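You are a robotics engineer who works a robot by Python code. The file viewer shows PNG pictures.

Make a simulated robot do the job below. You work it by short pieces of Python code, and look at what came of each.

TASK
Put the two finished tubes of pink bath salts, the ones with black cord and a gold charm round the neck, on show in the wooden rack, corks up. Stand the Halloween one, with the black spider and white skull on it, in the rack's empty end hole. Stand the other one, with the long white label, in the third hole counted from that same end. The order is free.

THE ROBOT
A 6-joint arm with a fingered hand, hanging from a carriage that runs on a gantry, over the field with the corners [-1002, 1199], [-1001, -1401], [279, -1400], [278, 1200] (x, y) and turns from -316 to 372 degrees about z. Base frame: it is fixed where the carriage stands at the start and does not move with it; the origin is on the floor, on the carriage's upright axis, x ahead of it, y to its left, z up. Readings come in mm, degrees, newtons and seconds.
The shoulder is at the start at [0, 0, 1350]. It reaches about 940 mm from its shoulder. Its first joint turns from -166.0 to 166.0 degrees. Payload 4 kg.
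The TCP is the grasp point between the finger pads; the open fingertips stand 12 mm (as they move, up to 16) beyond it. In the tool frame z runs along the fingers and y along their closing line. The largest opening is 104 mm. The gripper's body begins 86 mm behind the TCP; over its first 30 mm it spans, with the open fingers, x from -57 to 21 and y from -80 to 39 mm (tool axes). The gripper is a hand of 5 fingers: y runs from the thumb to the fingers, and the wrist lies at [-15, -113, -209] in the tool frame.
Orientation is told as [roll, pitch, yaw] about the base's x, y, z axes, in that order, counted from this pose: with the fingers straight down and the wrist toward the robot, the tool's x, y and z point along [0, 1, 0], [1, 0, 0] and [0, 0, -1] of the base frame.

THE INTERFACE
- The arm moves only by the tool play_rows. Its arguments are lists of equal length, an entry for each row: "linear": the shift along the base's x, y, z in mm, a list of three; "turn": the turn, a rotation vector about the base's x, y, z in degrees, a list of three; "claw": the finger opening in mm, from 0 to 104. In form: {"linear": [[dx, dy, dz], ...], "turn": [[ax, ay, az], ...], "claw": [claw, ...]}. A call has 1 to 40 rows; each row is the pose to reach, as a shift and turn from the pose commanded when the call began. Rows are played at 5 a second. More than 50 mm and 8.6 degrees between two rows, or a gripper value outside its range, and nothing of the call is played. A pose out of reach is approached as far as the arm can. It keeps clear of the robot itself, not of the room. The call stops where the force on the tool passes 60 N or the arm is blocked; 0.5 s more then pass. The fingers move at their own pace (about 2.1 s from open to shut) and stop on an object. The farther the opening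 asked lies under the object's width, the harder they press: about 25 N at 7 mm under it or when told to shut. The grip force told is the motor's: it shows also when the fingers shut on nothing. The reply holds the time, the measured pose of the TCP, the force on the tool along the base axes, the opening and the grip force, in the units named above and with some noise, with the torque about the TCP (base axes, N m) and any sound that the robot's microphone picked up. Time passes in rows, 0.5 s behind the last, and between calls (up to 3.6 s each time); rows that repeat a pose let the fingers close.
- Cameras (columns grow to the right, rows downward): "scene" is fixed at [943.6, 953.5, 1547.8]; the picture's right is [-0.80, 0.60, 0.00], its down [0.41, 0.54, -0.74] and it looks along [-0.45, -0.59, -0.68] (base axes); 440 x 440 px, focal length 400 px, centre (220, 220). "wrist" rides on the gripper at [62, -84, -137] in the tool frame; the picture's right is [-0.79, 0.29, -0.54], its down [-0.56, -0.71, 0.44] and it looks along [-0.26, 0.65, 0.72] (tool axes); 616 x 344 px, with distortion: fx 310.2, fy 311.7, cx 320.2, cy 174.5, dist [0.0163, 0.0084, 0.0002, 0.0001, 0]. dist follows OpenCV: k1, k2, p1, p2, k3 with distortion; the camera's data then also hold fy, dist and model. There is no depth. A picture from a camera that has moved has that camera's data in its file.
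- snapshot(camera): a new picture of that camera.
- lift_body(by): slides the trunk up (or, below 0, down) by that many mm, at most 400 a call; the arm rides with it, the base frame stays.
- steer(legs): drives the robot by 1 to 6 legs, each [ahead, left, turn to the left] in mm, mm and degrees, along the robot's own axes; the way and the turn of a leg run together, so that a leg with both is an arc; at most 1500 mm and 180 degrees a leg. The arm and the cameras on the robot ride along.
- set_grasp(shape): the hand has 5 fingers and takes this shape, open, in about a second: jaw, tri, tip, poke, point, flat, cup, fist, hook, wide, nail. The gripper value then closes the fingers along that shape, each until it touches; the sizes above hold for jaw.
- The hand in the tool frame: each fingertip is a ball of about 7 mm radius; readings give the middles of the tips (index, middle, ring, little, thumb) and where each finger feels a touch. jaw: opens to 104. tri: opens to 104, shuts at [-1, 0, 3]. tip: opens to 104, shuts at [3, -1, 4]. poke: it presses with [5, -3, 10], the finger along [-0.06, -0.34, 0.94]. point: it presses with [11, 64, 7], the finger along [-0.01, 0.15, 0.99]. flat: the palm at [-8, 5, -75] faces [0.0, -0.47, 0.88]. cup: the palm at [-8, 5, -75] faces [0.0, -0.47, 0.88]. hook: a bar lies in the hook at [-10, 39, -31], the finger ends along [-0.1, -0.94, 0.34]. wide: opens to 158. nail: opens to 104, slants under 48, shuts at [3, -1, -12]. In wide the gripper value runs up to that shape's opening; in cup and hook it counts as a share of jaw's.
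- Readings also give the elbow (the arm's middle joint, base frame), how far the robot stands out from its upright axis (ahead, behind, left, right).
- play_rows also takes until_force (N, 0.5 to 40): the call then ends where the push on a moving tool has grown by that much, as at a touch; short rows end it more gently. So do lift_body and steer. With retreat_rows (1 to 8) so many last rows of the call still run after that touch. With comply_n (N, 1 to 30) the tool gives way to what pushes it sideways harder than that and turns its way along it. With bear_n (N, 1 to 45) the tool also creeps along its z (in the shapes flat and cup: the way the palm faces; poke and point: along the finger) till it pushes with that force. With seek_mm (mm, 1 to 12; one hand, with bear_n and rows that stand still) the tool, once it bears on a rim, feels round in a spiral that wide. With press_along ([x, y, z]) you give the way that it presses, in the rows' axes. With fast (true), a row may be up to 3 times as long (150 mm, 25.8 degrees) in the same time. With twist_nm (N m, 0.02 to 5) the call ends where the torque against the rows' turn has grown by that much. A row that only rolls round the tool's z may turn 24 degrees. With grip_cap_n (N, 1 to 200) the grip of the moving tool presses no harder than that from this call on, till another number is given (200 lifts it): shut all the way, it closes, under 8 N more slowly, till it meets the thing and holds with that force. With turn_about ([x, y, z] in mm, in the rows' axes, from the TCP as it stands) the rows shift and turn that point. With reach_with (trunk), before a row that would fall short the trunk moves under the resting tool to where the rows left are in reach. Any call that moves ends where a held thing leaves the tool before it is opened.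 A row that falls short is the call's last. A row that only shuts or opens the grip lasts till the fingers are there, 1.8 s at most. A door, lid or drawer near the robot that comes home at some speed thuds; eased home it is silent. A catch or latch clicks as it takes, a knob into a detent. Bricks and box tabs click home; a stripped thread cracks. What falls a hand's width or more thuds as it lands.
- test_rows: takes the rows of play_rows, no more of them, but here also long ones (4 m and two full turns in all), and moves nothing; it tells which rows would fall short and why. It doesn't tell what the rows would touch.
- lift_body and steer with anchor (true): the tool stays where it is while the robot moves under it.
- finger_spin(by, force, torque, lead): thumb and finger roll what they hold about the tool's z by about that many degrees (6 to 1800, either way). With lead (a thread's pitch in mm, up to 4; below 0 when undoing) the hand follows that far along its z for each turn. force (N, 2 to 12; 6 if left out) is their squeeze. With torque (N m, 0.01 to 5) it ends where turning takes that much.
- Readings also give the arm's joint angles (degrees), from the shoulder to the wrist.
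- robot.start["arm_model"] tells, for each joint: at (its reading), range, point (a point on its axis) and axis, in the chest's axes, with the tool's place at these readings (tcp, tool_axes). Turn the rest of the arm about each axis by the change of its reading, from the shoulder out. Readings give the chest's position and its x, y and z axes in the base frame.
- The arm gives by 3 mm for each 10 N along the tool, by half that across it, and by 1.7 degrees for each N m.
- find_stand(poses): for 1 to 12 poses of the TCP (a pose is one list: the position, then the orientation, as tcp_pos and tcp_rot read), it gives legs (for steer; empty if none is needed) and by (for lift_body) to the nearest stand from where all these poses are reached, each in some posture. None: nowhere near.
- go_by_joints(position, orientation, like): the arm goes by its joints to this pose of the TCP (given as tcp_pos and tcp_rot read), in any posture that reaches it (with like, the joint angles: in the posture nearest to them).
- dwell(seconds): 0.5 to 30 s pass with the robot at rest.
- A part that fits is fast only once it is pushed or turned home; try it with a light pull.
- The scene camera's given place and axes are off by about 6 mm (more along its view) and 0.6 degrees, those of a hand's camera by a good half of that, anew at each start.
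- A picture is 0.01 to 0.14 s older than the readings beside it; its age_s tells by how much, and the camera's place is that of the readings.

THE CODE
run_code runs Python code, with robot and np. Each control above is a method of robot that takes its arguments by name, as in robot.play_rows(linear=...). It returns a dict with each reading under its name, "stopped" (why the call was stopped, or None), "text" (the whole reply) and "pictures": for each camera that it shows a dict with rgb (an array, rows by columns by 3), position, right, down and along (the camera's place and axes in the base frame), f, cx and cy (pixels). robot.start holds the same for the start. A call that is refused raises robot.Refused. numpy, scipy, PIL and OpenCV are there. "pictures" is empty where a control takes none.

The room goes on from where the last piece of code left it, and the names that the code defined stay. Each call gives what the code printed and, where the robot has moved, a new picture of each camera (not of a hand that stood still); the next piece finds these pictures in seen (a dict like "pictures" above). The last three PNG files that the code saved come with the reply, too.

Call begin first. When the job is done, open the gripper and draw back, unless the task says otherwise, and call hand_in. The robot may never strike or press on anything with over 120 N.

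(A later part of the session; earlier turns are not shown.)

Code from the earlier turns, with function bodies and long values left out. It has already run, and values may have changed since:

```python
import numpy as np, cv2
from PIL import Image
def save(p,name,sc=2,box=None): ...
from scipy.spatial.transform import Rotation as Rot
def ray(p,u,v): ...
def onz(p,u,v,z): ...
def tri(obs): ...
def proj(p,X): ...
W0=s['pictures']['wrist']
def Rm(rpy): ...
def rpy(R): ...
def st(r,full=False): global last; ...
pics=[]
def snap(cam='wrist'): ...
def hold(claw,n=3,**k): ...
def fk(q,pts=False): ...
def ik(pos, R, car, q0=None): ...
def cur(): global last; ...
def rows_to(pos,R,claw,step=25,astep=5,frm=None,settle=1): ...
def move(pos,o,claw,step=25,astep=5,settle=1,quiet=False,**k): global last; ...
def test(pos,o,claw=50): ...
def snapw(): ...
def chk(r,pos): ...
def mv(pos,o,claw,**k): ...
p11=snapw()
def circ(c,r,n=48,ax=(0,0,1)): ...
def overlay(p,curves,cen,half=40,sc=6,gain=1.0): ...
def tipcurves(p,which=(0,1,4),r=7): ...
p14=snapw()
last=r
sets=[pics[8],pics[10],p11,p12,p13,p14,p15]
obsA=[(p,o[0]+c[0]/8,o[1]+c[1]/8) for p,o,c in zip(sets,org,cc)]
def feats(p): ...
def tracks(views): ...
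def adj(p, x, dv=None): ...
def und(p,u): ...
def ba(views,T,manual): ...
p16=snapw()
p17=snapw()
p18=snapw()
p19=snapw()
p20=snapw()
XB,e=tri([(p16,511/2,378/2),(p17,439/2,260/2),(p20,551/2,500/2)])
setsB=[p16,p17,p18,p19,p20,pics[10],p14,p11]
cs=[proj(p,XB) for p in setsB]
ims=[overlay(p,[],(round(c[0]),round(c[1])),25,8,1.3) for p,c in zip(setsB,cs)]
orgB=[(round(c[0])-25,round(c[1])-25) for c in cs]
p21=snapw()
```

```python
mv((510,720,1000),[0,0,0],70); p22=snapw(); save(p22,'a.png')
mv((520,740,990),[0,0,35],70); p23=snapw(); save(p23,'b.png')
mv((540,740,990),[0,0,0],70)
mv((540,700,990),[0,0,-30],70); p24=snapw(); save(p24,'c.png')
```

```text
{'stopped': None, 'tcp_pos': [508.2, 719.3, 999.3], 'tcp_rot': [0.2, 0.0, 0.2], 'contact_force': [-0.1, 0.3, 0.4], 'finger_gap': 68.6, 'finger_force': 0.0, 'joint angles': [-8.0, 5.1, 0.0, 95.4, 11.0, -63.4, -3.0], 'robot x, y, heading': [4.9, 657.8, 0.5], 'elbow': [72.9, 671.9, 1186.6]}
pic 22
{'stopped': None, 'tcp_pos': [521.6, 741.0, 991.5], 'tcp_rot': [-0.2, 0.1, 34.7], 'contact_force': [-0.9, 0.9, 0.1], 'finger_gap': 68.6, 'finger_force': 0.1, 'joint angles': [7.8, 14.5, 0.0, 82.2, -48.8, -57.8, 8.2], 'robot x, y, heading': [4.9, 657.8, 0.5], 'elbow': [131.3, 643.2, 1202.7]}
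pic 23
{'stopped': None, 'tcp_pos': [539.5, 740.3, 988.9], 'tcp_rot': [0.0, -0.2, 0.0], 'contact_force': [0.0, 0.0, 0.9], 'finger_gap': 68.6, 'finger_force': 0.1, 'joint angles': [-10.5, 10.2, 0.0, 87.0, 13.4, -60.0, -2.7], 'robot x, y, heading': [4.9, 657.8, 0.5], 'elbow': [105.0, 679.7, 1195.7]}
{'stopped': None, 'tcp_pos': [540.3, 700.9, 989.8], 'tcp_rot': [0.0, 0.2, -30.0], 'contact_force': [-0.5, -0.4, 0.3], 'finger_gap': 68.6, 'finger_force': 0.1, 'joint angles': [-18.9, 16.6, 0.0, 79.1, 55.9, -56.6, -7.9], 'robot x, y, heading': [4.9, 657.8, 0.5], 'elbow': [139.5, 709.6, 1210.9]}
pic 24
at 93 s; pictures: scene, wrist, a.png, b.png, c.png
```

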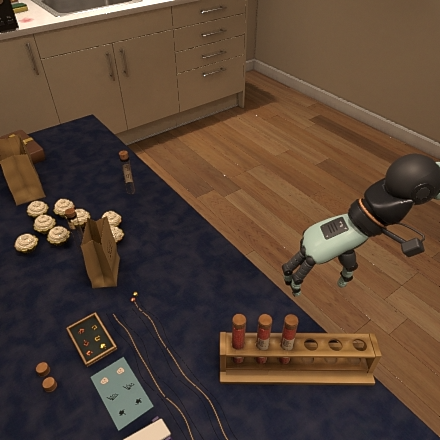

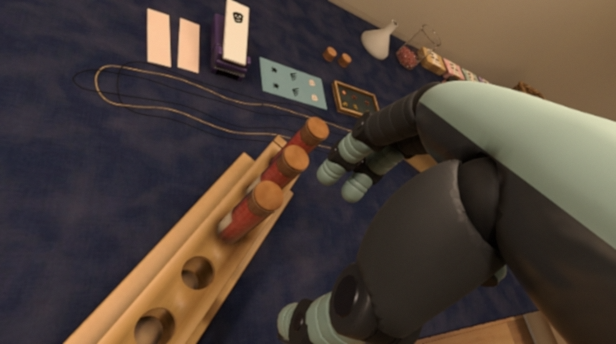

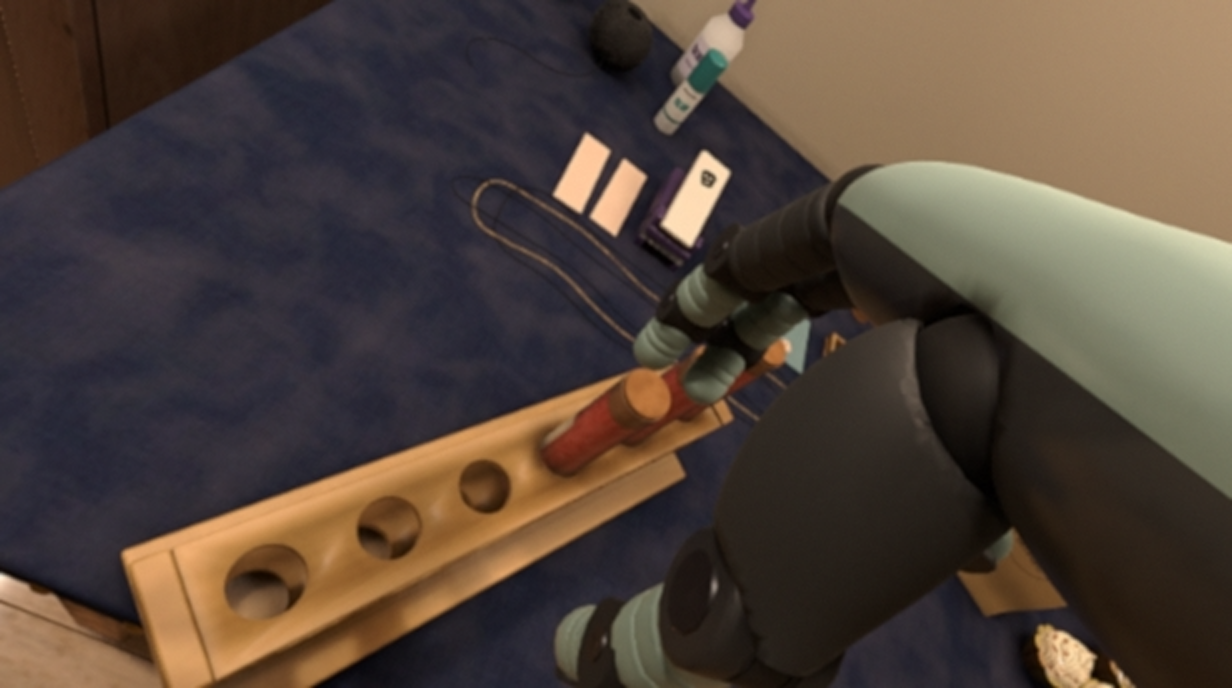

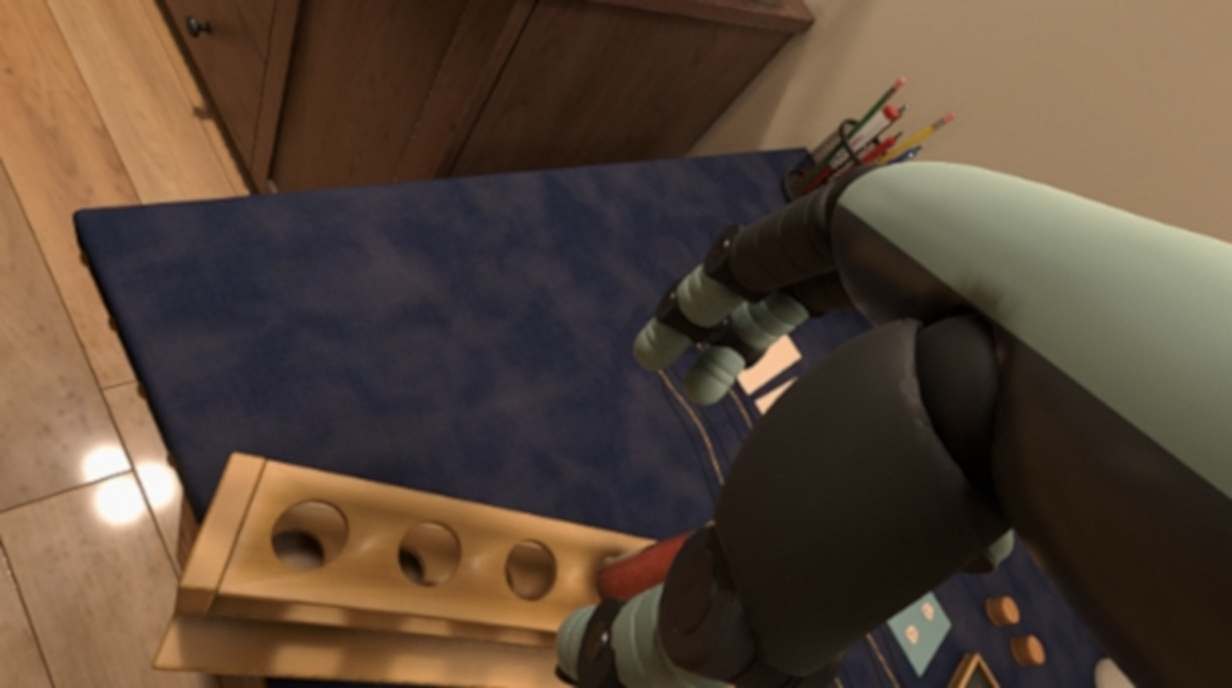

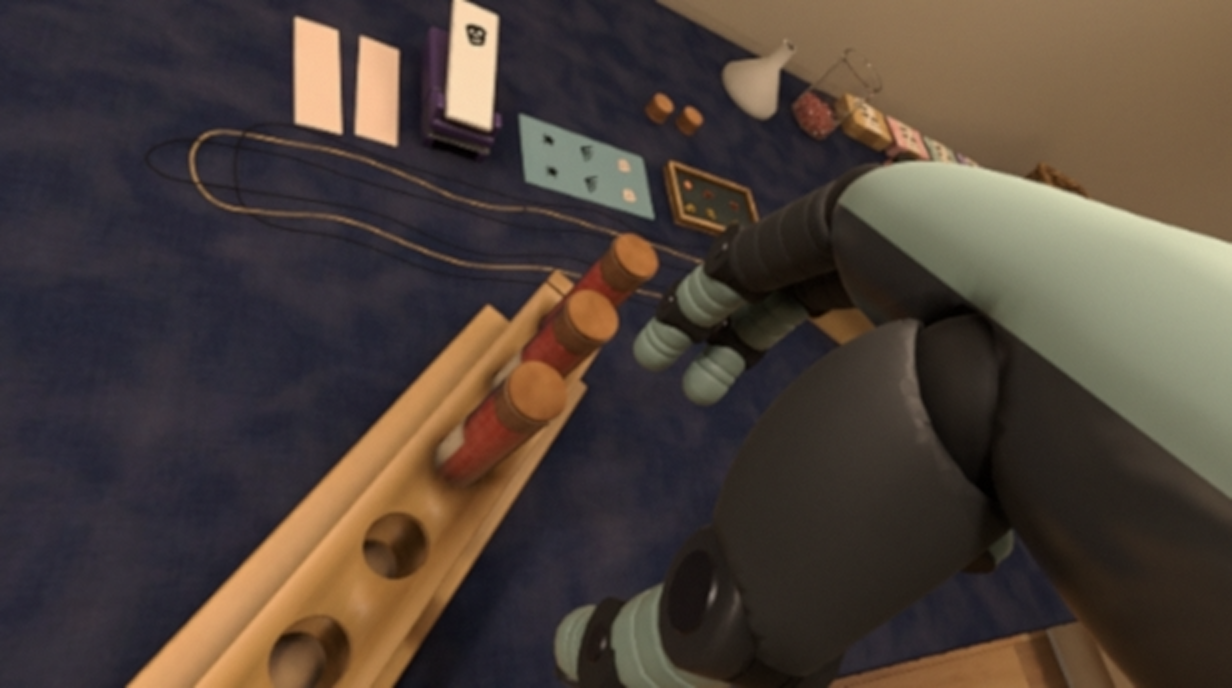

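```python
print('sideboard corner',tri([(pics[4],377/2,192/2),(pics[5],655/2,385/2)]))
def drive(x,y,h):
    cx,cy,ch=last['robot x, y, heading'];legs=[]
    dh=h-ch
    if abs(dh)>2: legs.append([0,0,dh]);ch=h
    d=Rot.from_euler('z',-ch,degrees=True).apply([x-cx,y-cy,0])
    legs.append([float(d[0]),float(d[1]),0])
    return st(robot.steer(legs=legs))
mv((545,658,1020),[0,0,0],70)
drive(265,1180,-60)
p25=snapw(); save(p25,'a.png')
print(test((554,730,1000),[0,0,-105]))
```

```text
sideboard corner (array([ 778. , 1125.7,  846.2]), [0.1, 0.1])
{'stopped': None, 'tcp_pos': [547.1, 656.9, 1020.6], 'tcp_rot': [-0.1, -0.2, 0.2], 'contact_force': [-0.2, -0.3, -0.9], 'finger_gap': 68.6, 'finger_force': 0.0, 'joint angles': [3.9, 10.5, 0.0, 92.3, -5.2, -65.5, 1.9], 'robot x, y, heading': [4.9, 657.8, 0.5], 'elbow': [108.3, 653.3, 1197.1]}
{'stopped': None, 'tcp_pos': [530.2, 710.8, 1021.2], 'tcp_rot': [0.1, -0.3, -59.9], 'contact_force': [-0.1, 0.1, 0.6], 'finger_gap': 68.6, 'finger_force': 0.1, 'joint angles': [4.0, 10.4, 0.0, 92.4, -5.3, -65.5, 2.1], 'robot x, y, heading': [257.3, 1184.5, -59.6], 'elbow': [307.9, 1088.2, 1193.2]}
pic 25
every row is in reach
fingertips at the last pose, as now bent (base frame): [[552.0, 687.0, 996.0], [533.0, 692.0, 996.0], [531.0, 743.0, 1055.0], [516.0, 750.0, 1062.0], [565.0, 771.0, 997.0]]
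at 101 s; pictures: scene, wrist, a.png
```

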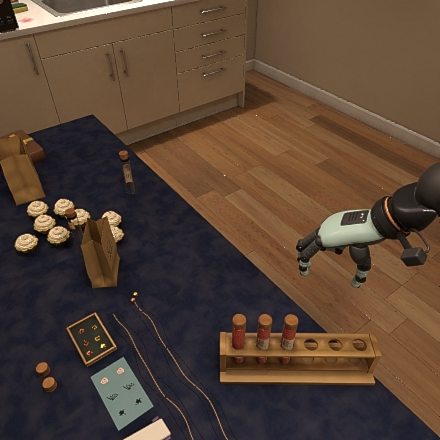

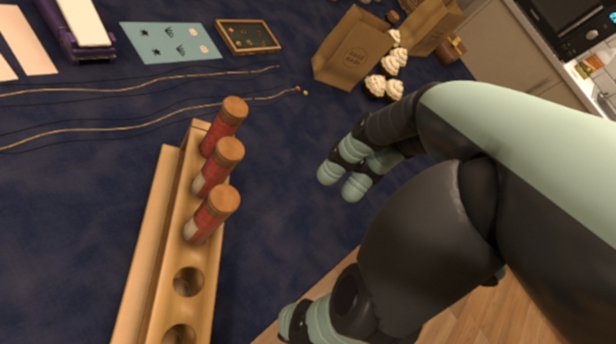

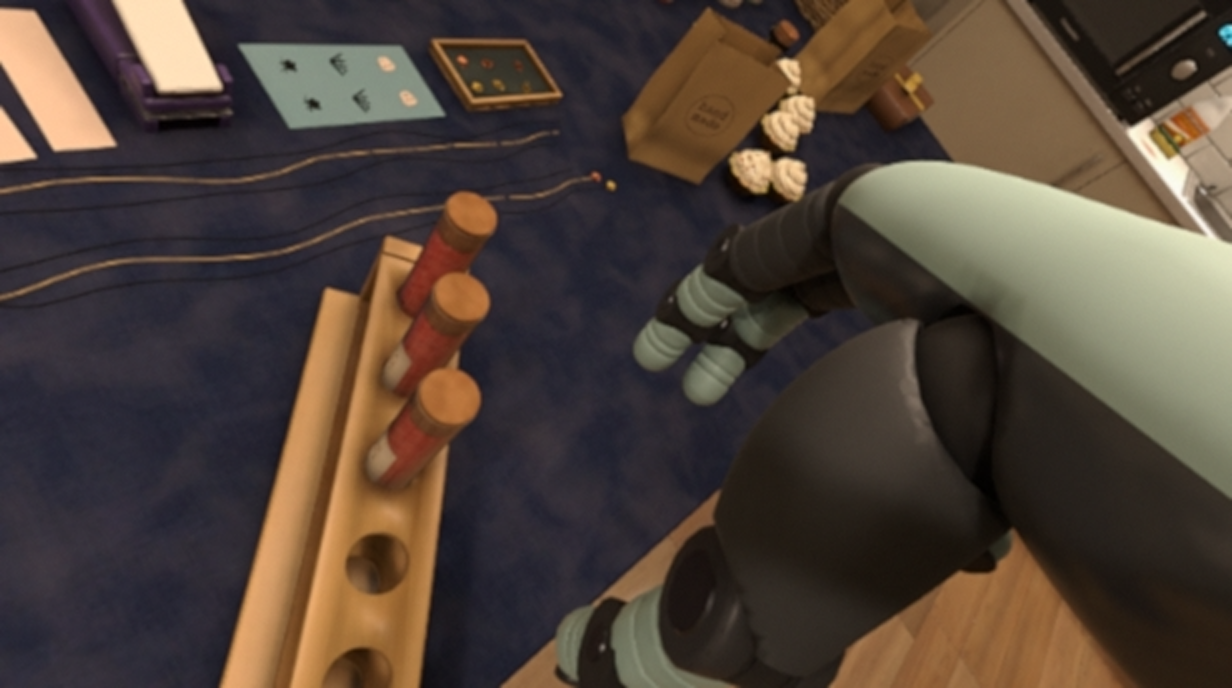

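```python
mv((554,730,995),[0,0,-105],70); p26=snapw(); save(p26,'a.png')
q=snap('scene'); save(q,'c.png',4,(200,180,440,420))
mv((500,770,990),[0,0,-105],70); p27=snapw(); 
mv((478,787,930),[0,0,-105],70); p28=snapw(); save(p28,'b.png')
```

```text
{'stopped': None, 'tcp_pos': [554.1, 731.6, 994.9], 'tcp_rot': [-0.3, 0.1, -105.2], 'contact_force': [0.4, -0.7, -0.4], 'finger_gap': 68.6, 'finger_force': 0.0, 'joint angles': [-21.0, 22.6, 0.0, 70.8, 71.2, -54.3, -5.6], 'robot x, y, heading': [257.4, 1184.9, -59.6], 'elbow': [403.9, 1068.7, 1223.1]}
pic 26
{'stopped': None, 'tcp_pos': [499.8, 767.8, 987.9], 'tcp_rot': [0.3, -0.1, -105.0], 'contact_force': [0.0, 0.4, 0.2], 'finger_gap': 68.6, 'finger_force': 0.0, 'joint angles': [-20.7, 12.4, 0.0, 85.5, 76.4, -55.5, -12.3], 'robot x, y, heading': [257.4, 1184.9, -59.6], 'elbow': [354.7, 1111.1, 1196.7]}
pic 28
{'stopped': None, 'tcp_pos': [476.6, 787.9, 929.9], 'tcp_rot': [-0.2, -0.1, -104.7], 'contact_force': [0.6, 0.1, 0.3], 'finger_gap': 68.6, 'finger_force': 0.0, 'joint angles': [-19.7, 6.0, 0.0, 81.9, 62.7, -52.1, 3.0], 'robot x, y, heading': [257.4, 1184.9, -59.6], 'elbow': [322.7, 1135.2, 1190.7]}
pic 29
at 106 s; pictures: scene, wrist, a.png, c.png, b.png
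```

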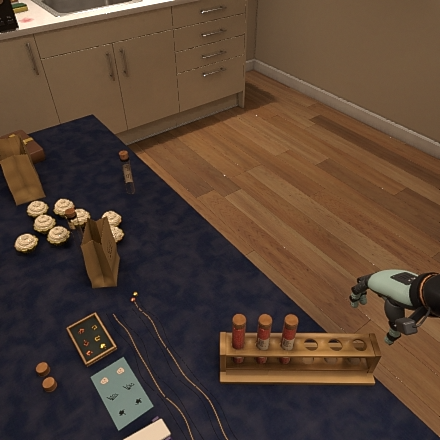

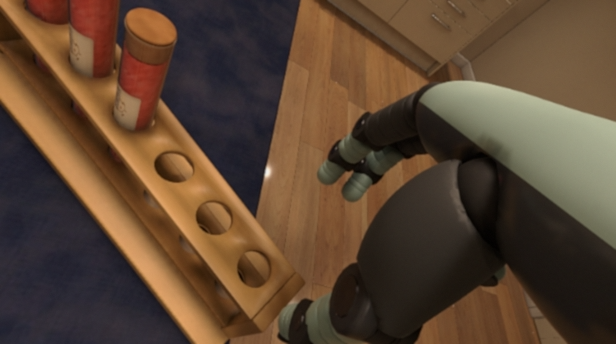

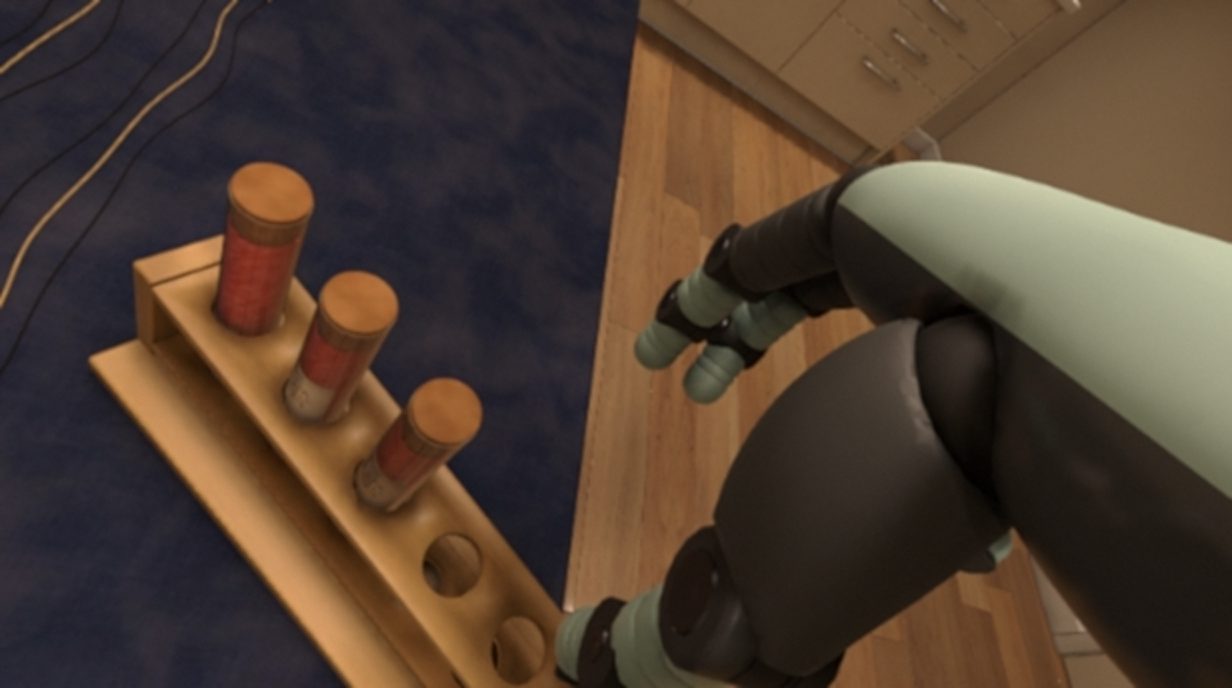

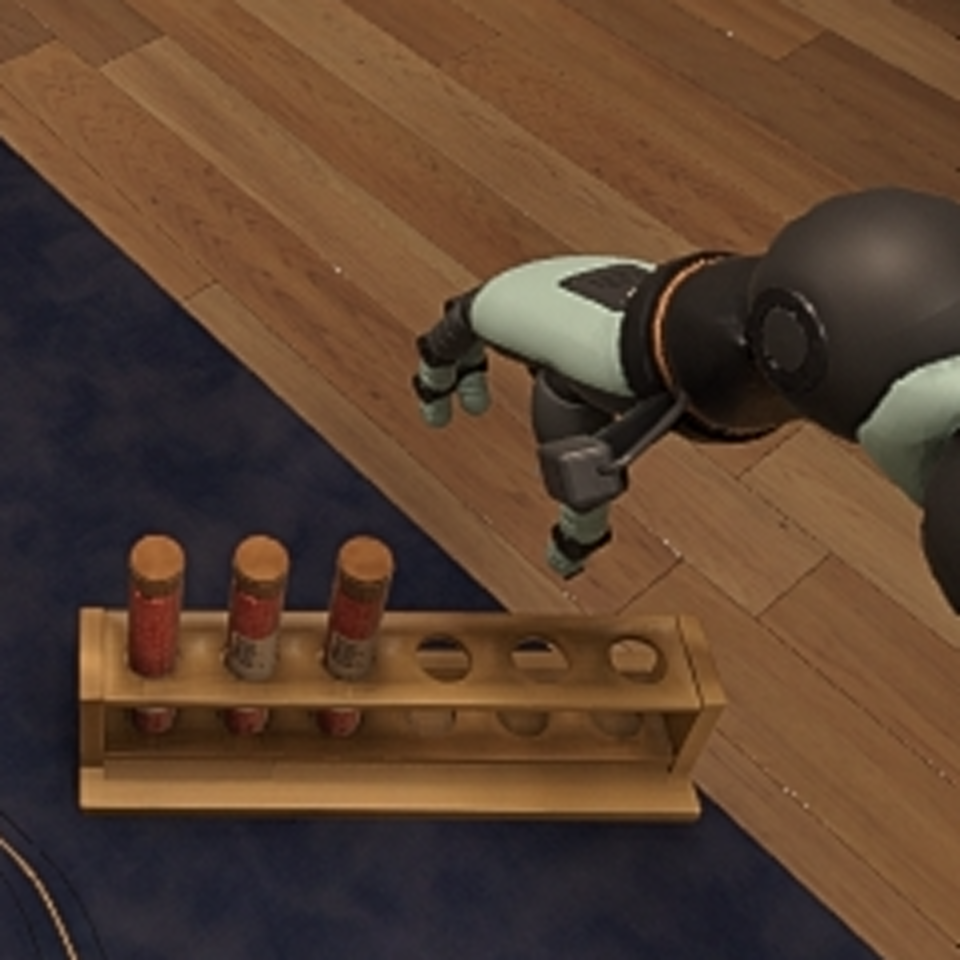

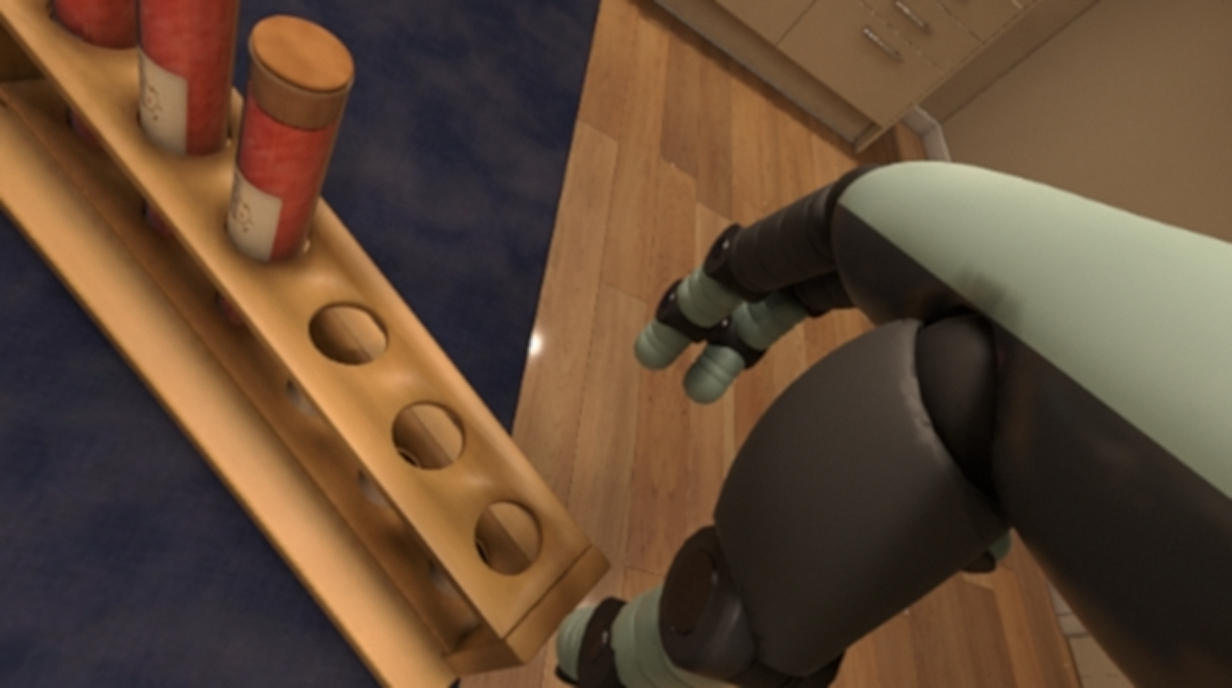

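```python
from scipy.ndimage import map_coordinates, gaussian_filter
RV=[p21,p22,p23,p24,p25,p26,p28]
h={3:[(323,482),(485,486),(531,570),(395,546),(377,564),(453,565),(348,333)],
   2:[(204,524),(390,527),(430,554),(309,655),None,(518,650),(428,435)],
   1:[(52,580),(265,581),(310,535),None,None,None,(508,538)]}
H={}
for k in h:
    H[k],e=tri([(p,c[0]/2,c[1]/2) for p,c in zip(RV,h[k]) if c]);print(k,H[k],e)
def projn(p,Xs):
    d=np.asarray(Xs,float)-p['position'];z=d@p['along'];x=d@p['right']/z;y=d@p['down']/z
    if 'dist' in p:
        k1,k2,p1,p2,k3=p['dist'];r=x*x+y*y;f=1+k1*r+k2*r*r
        x,y=x*f+2*p1*x*y+p2*(r+2*x*x),y*f+p1*(r+2*y*y)+2*p2*x*y
        return np.c_[p['f']*x+p['cx'],p['fy']*y+p['cy']]
    return np.c_[p['f']*x+p['cx'],p['f']*y+p['cy']]
def fitcirc(p,X,rs,rng_=3.0,sign=1):
    g=np.log(p['rgb'].astype(float).mean(2)+10);best=None
    for r in rs:
        a=projn(p,circ(X,r+0.6,90));b=projn(p,circ(X,r-0.6,90))
        for du in np.arange(-rng_,rng_+.01,.25):
            for dv in np.arange(-rng_,rng_+.01,.25):
                va=map_coordinates(g,[a[:,1]+dv-.5,a[:,0]+du-.5],order=1,mode='nearest');vb=map_coordinates(g,[b[:,1]+dv-.5,b[:,0]+du-.5],order=1,mode='nearest')
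                sc=np.sqrt(np.clip(sign*(va-vb),0,None)).mean()
                if best is None or sc>best[0]: best=(sc,r,du,dv)
    return best
HO={k:[] for k in h};ims=[]
for k in h:
    for i,(p,c) in enumerate(zip(RV,h[k])):
        if not c: continue
        X=onz(p,c[0]/2,c[1]/2,H[k][2]);b=fitcirc(p,X,np.arange(13,17,.5))
        u=proj(p,X)+b[2:];HO[k].append((i,u));print(k,i,np.round(b,2).tolist())
        ims.append(overlay(p,[circ(onz(p,*u,H[k][2]),b[1])],u,28,5))
while len(ims)%6: ims.append(np.zeros_like(ims[0]))
Image.fromarray(np.vstack([np.hstack(ims[i:i+6]) for i in range(0,len(ims),6)])).save('a.png')
```

```text
3 [554.4 726.  841.2] [0.5, 1.4, 1.8, 2.0, 2.0, 0.7, 1.3]
2 [516.3 755.1 840.3] [0.9, 1.3, 1.9, 1.7, 0.8, 0.9]
1 [477.5 784.6 839.2] [0.3, 1.1, 1.9, 1.2]
3 0 [0.51, 13.5, 0.25, 0.25]
3 1 [0.61, 13.5, 0.25, 0.0]
3 2 [0.51, 13.5, 0.25, -0.5]
3 3 [0.55, 13.5, 1.0, -0.5]
3 4 [0.51, 13.5, 0.75, -0.5]
3 5 [0.51, 14.0, 0.5, -0.75]
3 6 [0.61, 13.5, 1.25, -0.25]
2 0 [0.45, 14.0, 1.0, 0.0]
2 1 [0.54, 14.0, 0.25, 0.0]
2 2 [0.42, 14.0, 0.5, -0.75]
2 3 [0.44, 13.5, 1.0, 0.0]
2 5 [0.36, 14.0, 1.5, -0.75]
2 6 [0.56, 14.0, 1.5, -0.5]
1 0 [0.44, 14.0, 0.25, -0.75]
1 1 [0.5, 14.0, 1.5, -0.25]
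1 2 [0.47, 14.0, 0.75, -1.0]
1 6 [0.53, 14.0, 1.25, -1.0]
at 106 s; pictures: a.png
```

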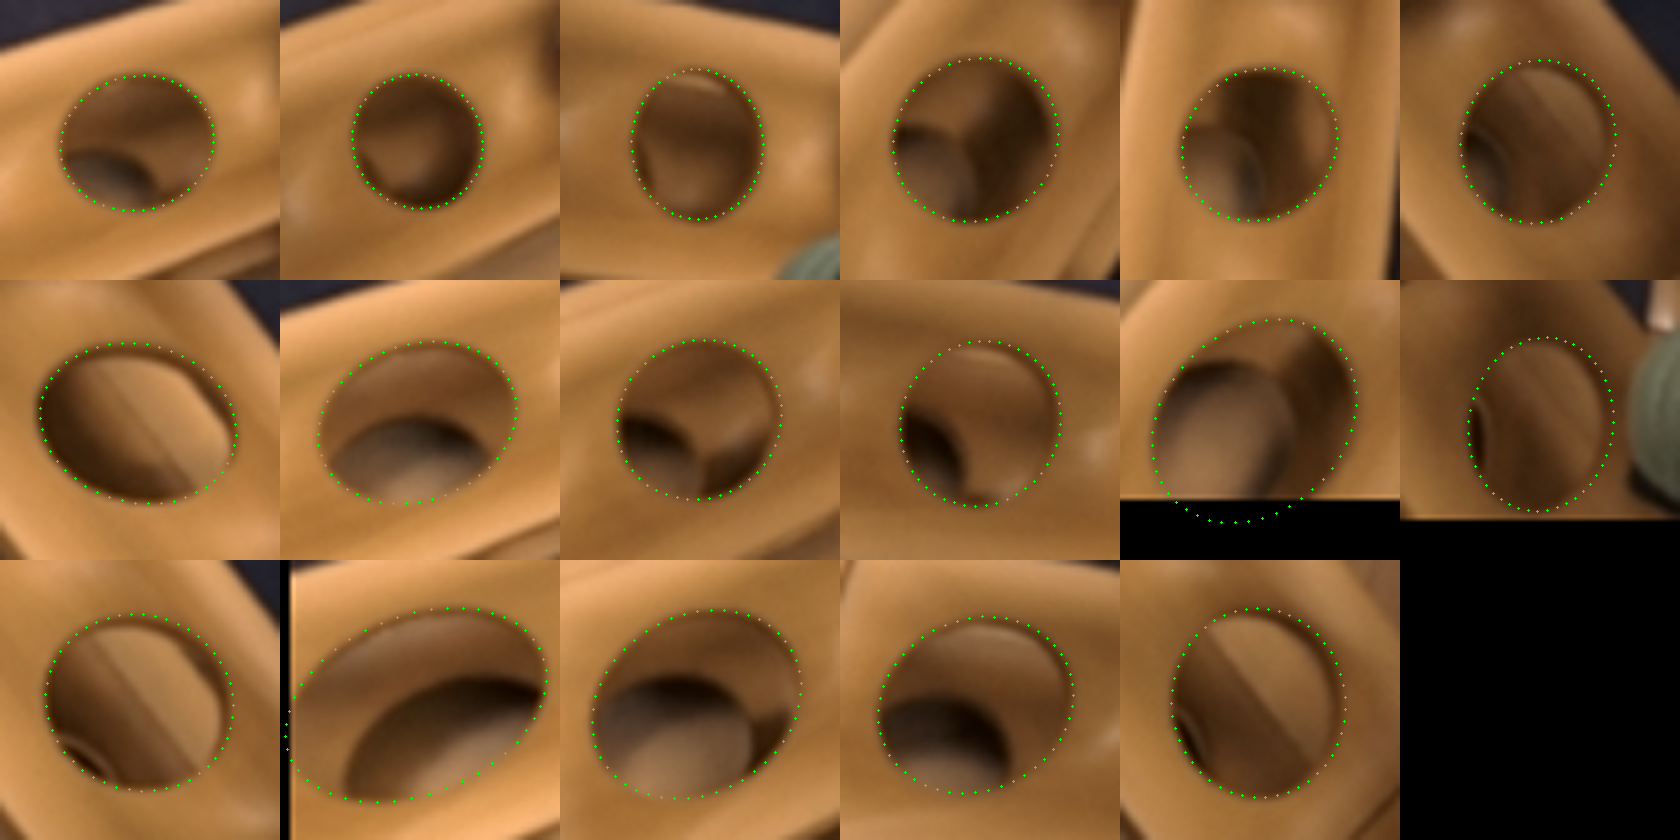

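```python
ccB=[(201,199),(199,193),(191,211),(216,199),(215,193),(184,197),(202,182),(176,177)]
obsB=[(p,o[0]+c[0]/8,o[1]+c[1]/8) for p,o,c in zip(setsB,orgB,ccB)]
views=sets+[p16,p17,p18,p19,p20]+RV+[p27,pics[0],pics[1],pics[3],W0]
def vi(p): return [i for i,v in enumerate(views) if v is p][0]
man=[[(vi(o[0]),np.array(o[1:])) for o in obsA],[(vi(o[0]),np.array(o[1:])) for o in obsB]]+[[(vi(RV[i]),u) for i,u in HO[k]] for k in (1,2,3)]
T=tracks(views);print(len(T))
rs=np.random.RandomState(0)
from collections import defaultdict
g=defaultdict(list)
for t in T: g[(t[0][0][0],t[0][1][0])].append(t)
T2=[t for k,v in g.items() if len(v)>=5 for t in [v[i] for i in rs.permutation(len(v))[:25]]];print(len(T2))
np.set_printoptions(precision=2,suppress=True)
res=ba(views,T2,man);print(*res,sep='\n')
CAL=res[0]
```

```text
2232
1280
[-1.04 -2.22  0.12 -0.2   0.28  0.19]
[1.78 1.47 2.28 0.09 0.09 0.07]
[[ 0.21 -0.64 -0.84  0.17 -0.05  0.1 ]
 [ 0.49 -0.77 -1.18  0.06 -0.06 -0.02]
 [ 0.18  0.3   0.29  0.   -0.    0.02]
 [ 0.06 -0.52  0.66 -0.07 -0.05  0.11]
 [-0.7   0.48 -0.55  0.01 -0.02 -0.  ]
 [-0.65  0.25 -0.92 -0.07  0.08 -0.06]
 [ 0.03 -0.15  0.39 -0.05  0.03 -0.04]
 [-0.07 -0.38 -0.16 -0.06  0.01  0.14]
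 [-0.52 -0.35  0.52  0.03 -0.02  0.04]
 [ 0.64 -0.13  0.26  0.05  0.11 -0.05]
 [-0.14 -0.09  0.25 -0.01  0.02  0.11]
 [-0.14  0.52  0.32 -0.01 -0.04 -0.03]
 [ 0.24 -0.04 -0.27 -0.05 -0.02 -0.05]
 [ 0.51  0.94  0.38 -0.03 -0.03 -0.06]
 [ 0.12 -0.25  0.07  0.02  0.02  0.02]
 [-0.54 -0.24 -0.32  0.08 -0.08  0.04]
 [-0.33 -0.28  0.32  0.05  0.    0.06]
 [ 0.76  0.26 -0.3  -0.08  0.   -0.02]
 [ 0.3  -0.38 -0.14  0.05 -0.06 -0.01]
 [-0.88  0.81  0.32 -0.09  0.11  0.  ]
 [ 0.08 -0.35 -0.09  0.1  -0.04 -0.06]
 [-0.27 -0.    0.24  0.01  0.03 -0.04]
 [ 0.16  0.51 -0.11 -0.17  0.09 -0.  ]
 [ 0.23  0.57  0.33  0.04 -0.   -0.15]]
[[579.5  -17.87 918.87]
 [802.9  141.15 920.21]
 [478.64 784.46 845.52]
 [516.87 755.33 845.48]
 [554.96 726.11 845.05]]
0.21371427939168297
at 106 s; pictures: none, as the robot has not moved
```

```python
np.set_printoptions(precision=1,suppress=True)
XA,XB,H1,H2,H3=res[3]
mv((478,787,980),[0,0,-105],70)
mv((530,711,1020),[0,0,-60],70)
cx,cy,ch=last['robot x, y, heading']
d=Rot.from_euler('z',-ch,degrees=True).apply([50-cx,-20-cy,0])
st(robot.steer(legs=[[float(d[0]),float(d[1]),0]]))
st(robot.steer(legs=[[0,0,-last['robot x, y, heading'][2]]]))
mv((XA[0],XA[1]+1.3,965),[0,0,0],60)
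pA=snapw()
pc=adj(pA,CAL)
Image.fromarray(overlay(pc,[circ(XA,12.5),circ(XA-[0,0,152],11)]+tipcurves({**pc}),(280,260),90,5,1.4)).save('a.png')
```

```text
{'stopped': None, 'tcp_pos': [479.8, 788.6, 981.7], 'tcp_rot': [0.2, 0.1, -105.2], 'contact_force': [0.2, 0.4, -0.3], 'finger_gap': 68.6, 'finger_force': 0.0, 'joint angles': [-21.3, 8.2, 0.0, 90.0, 77.5, -55.5, -13.0], 'robot x, y, heading': [257.4, 1184.9, -59.6], 'elbow': [334.7, 1125.8, 1194.3]}
{'stopped': None, 'tcp_pos': [529.9, 708.8, 1019.4], 'tcp_rot': [-0.2, 0.0, -59.8], 'contact_force': [-0.3, -1.0, 0.7], 'finger_gap': 68.6, 'finger_force': 0.1, 'joint angles': [4.1, 10.8, 0.0, 91.7, -5.1, -65.5, 1.5], 'robot x, y, heading': [257.4, 1184.9, -59.6], 'elbow': [310.6, 1086.4, 1197.7]}
{'stopped': None, 'tcp_pos': [285.5, -502.1, 1019.6], 'tcp_rot': [-0.1, 0.0, -61.4], 'contact_force': [0.7, -0.6, 0.4], 'finger_gap': 68.6, 'finger_force': 0.1, 'joint angles': [4.1, 10.8, 0.0, 91.7, -5.1, -65.5, 1.6], 'robot x, y, heading': [31.0, -20.8, -61.1], 'elbow': [73.3, -119.1, 1196.0]}
{'stopped': None, 'tcp_pos': [575.7, -30.4, 1019.1], 'tcp_rot': [-0.2, 0.0, -0.4], 'contact_force': [0.7, -0.7, 0.5], 'finger_gap': 68.6, 'finger_force': 0.0, 'joint angles': [4.0, 10.8, 0.0, 91.7, -4.8, -65.5, 1.3], 'robot x, y, heading': [34.6, -22.1, 0.2], 'elbow': [134.9, -30.9, 1195.6]}
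{'stopped': None, 'tcp_pos': [578.5, -16.6, 965.7], 'tcp_rot': [-0.1, 0.2, 0.1], 'contact_force': [0.1, 0.6, -0.5], 'finger_gap': 58.7, 'finger_force': 0.0, 'joint angles': [1.9, 11.3, 0.0, 81.6, -2.0, -56.1, 0.0], 'robot x, y, heading': [34.6, -22.1, 0.2], 'elbow': [139.4, -22.8, 1196.3]}
pic 30
at 120 s; pictures: scene, wrist, a.png
```

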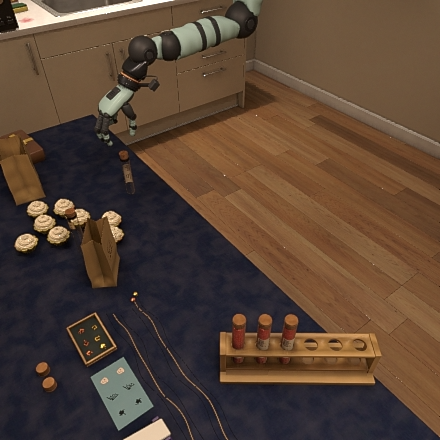

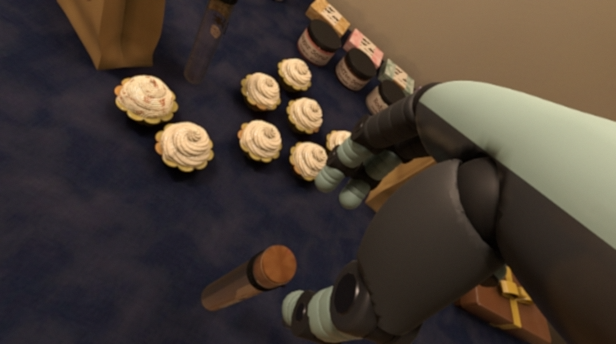

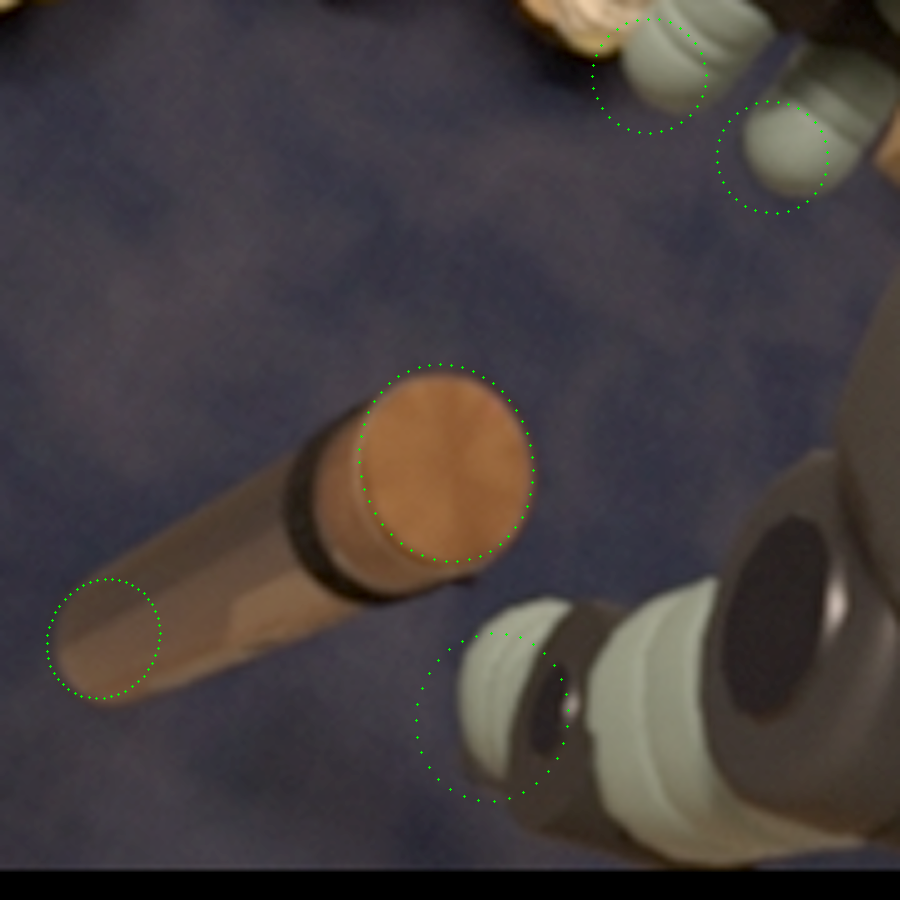

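```python
gA=np.array([XA[0],XA[1]+0.8,889.])
mv((gA[0],gA[1],935),[0,0,0],54,step=15)
r=move(gA,[0,0,0],54,step=5,settle=2,until_force=3);print(r['text'])
pA=snapw();pc=adj(pA,CAL)
Image.fromarray(overlay(pc,[circ(XA,12.5),circ(XA-[0,0,152],11)]+tipcurves({**pc}),(300,240),90,5,1.4)).save('a.png')
q=snap('scene');save(q,'b.png',8,(80,110,180,210))
```

```text
{'stopped': None, 'tcp_pos': [580.1, -18.4, 936.2], 'tcp_rot': [-0.1, 0.2, 0.1], 'contact_force': [0.4, -0.1, 1.0], 'finger_gap': 53.9, 'finger_force': 0.2, 'joint angles': [1.9, 12.0, 0.0, 75.3, -1.8, -50.5, -0.3], 'robot x, y, heading': [34.6, -22.1, 0.2], 'elbow': [146.8, -22.9, 1196.5]}
{'stopped': None, 'tcp_pos': [580.6, -17.4, 888.5], 'tcp_rot': [0.3, -0.1, 0.1], 'contact_force': [0.3, 0.5, -0.9], 'finger_gap': 53.6, 'finger_force': 0.1, 'joint angles': [2.0, 13.8, 0.0, 64.0, -2.0, -40.6, -0.2], 'robot x, y, heading': [34.6, -22.1, 0.2], 'elbow': [158.6, -24.5, 1201.4]}
time_s: 123.7
tcp_pos: [580.6, -17.4, 888.5]
tcp_rot: [0.3, -0.1, 0.1]
contact_force: [0.3, 0.5, -0.9]
mean force: [0.18, -0.04, -0.35]
torque: [0.03, 0.01, -0.03]
finger_gap: 53.6
finger_force: 0.1
shape: tri
fingertips: [[9.1, 34.0, 4.4], [-10.1, 34.0, 3.7], [-26.2, -6.4, -55.8], [-41.7, -9.7, -61.6], [0.1, -35.4, 3.0]]
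joint angles: [2.0, 13.8, 0.0, 64.0, -2.0, -40.6, -0.2]
elbow: [158.6, -24.5, 1201.4]
joints allow a turn about the tool's z of: [60.0, -50.0]
trunk travel left (down, up): [-588.0, 10.0]
robot x, y, heading: [34.6, -22.1, 0.2]
stands out: [616.0, 94.0, 112.0, 94.0]
chest position: [30.2, -21.0, 1558.5]
chest axes: [[1.0, 0.0, 0.0], [0.0, 1.0, 0.0], [0.0, 0.0, 1.0]]
pic 31
at 124 s; pictures: scene, wrist, a.png, b.png
```

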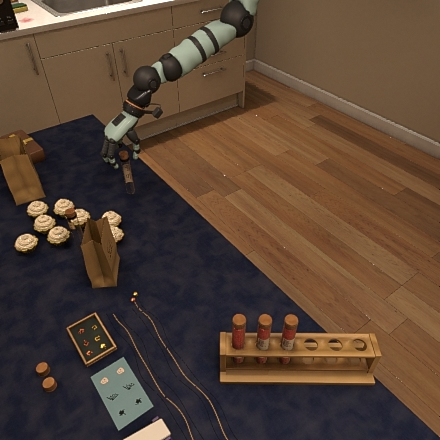

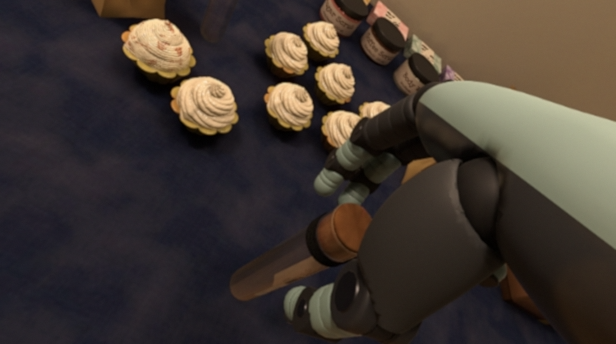

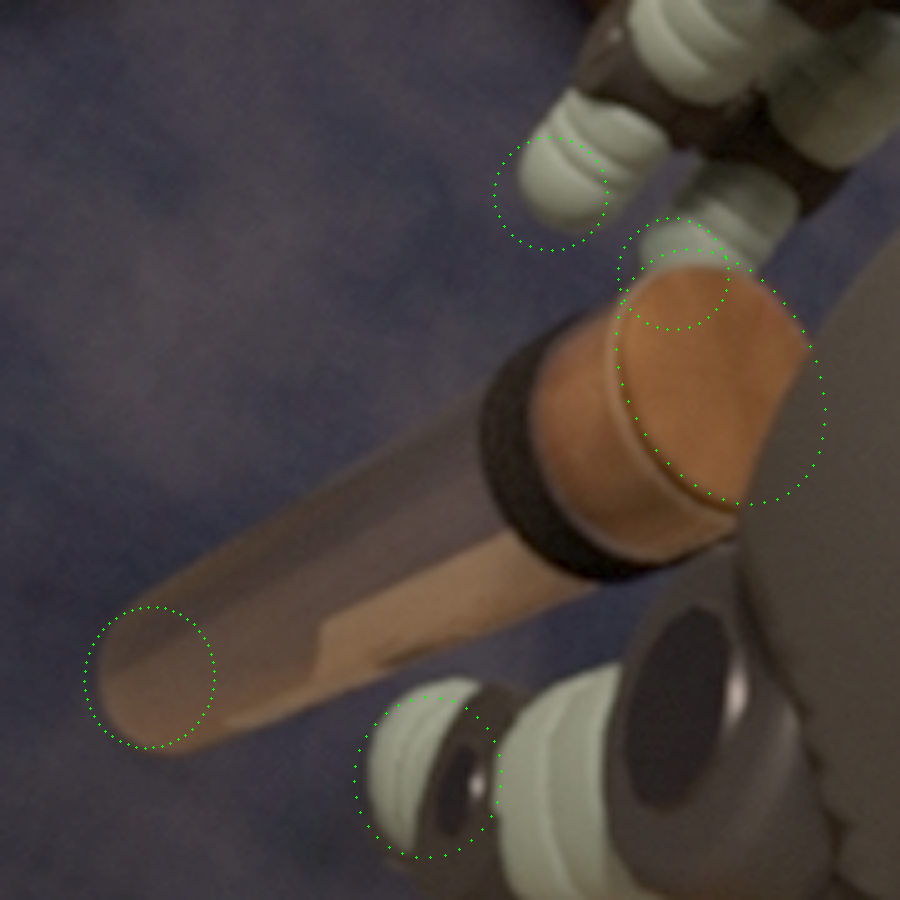

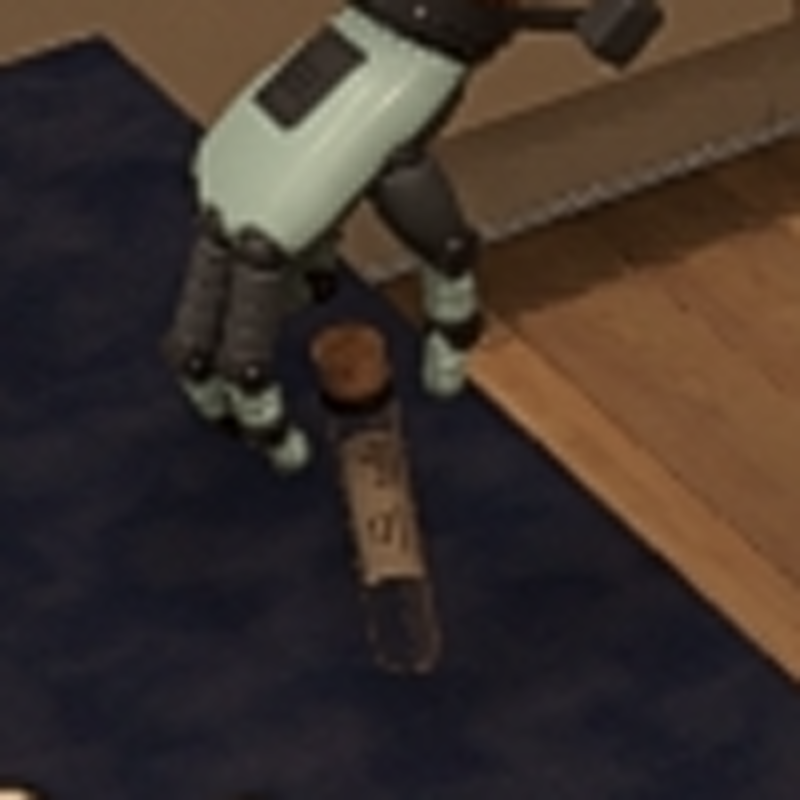

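```python
r=move((578.6,-17.4,888.5),[0,0,0],54,settle=2)
cl=[46,40,36,33,30,28,26,24,22,20,18,16,16,16]
r=st(robot.play_rows(linear=[[0,0,0]]*len(cl),turn=[[0,0,0]]*len(cl),claw=cl,grip_cap_n=12),True)
pA2=snapw();pc=adj(pA2,CAL)
Image.fromarray(overlay(pc,[circ(XA,12.5),circ(XA-[0,0,152],11)],(300,240),90,5,1.4)).save('a.png')
q=snap('scene');save(q,'b.png',8,(80,110,180,210))
```

```text
{'stopped': None, 'tcp_pos': [578.4, -15.9, 888.2], 'tcp_rot': [-0.4, -0.2, -0.2], 'contact_force': [0.4, -0.2, 0.0], 'finger_gap': 53.6, 'finger_force': 0.0, 'joint angles': [1.2, 13.5, 0.0, 64.5, -0.4, -40.8, -0.7], 'robot x, y, heading': [34.6, -22.1, 0.2], 'elbow': [154.9, -23.4, 1198.7]}
{'stopped': None, 'tcp_pos': [578.5, -16.1, 888.3], 'tcp_rot': [-0.4, -0.2, -0.3], 'contact_force': [-0.1, -0.9, -1.2], 'finger_gap': 22.1, 'finger_force': 11.7, 'joint angles': [1.2, 13.5, 0.0, 64.5, -0.5, -40.8, -0.7], 'robot x, y, heading': [34.6, -22.1, 0.2], 'elbow': [157.4, -24.3, 1198.6]}
time_s: 128.4
tcp_pos: [578.5, -16.1, 888.3]
tcp_rot: [-0.4, -0.2, -0.3]
contact_force: [-0.1, -0.9, -1.2]
mean force: [0.1, -0.06, -0.01]
torque: [0.03, 0.02, 0.01]
finger_gap: 22.1
finger_force: 11.7
shape: tri
fingertips: [[7.1, 17.5, 2.8], [-10.7, 19.0, 2.8], [-27.1, -3.7, -65.6], [-42.9, -8.1, -69.6], [0.2, -15.7, 2.0]]
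touch: [[4.1, 14.1, 1.1], [-7.7, 15.1, 2.0], -, -, [0.2, -9.6, 1.3]]
joint angles: [1.2, 13.5, 0.0, 64.5, -0.5, -40.8, -0.7]
elbow: [157.4, -24.3, 1198.6]
joints allow a turn about the tool's z of: [60.0, -50.0]
trunk travel left (down, up): [-588.0, 10.0]
robot x, y, heading: [34.6, -22.1, 0.2]
stands out: [604.0, 94.0, 112.0, 94.0]
chest position: [30.2, -21.0, 1558.5]
chest axes: [[1.0, 0.0, 0.0], [0.0, 1.0, 0.0], [0.0, 0.0, 1.0]]
pic 33
at 128 s; pictures: scene, wrist, a.png, b.png
```

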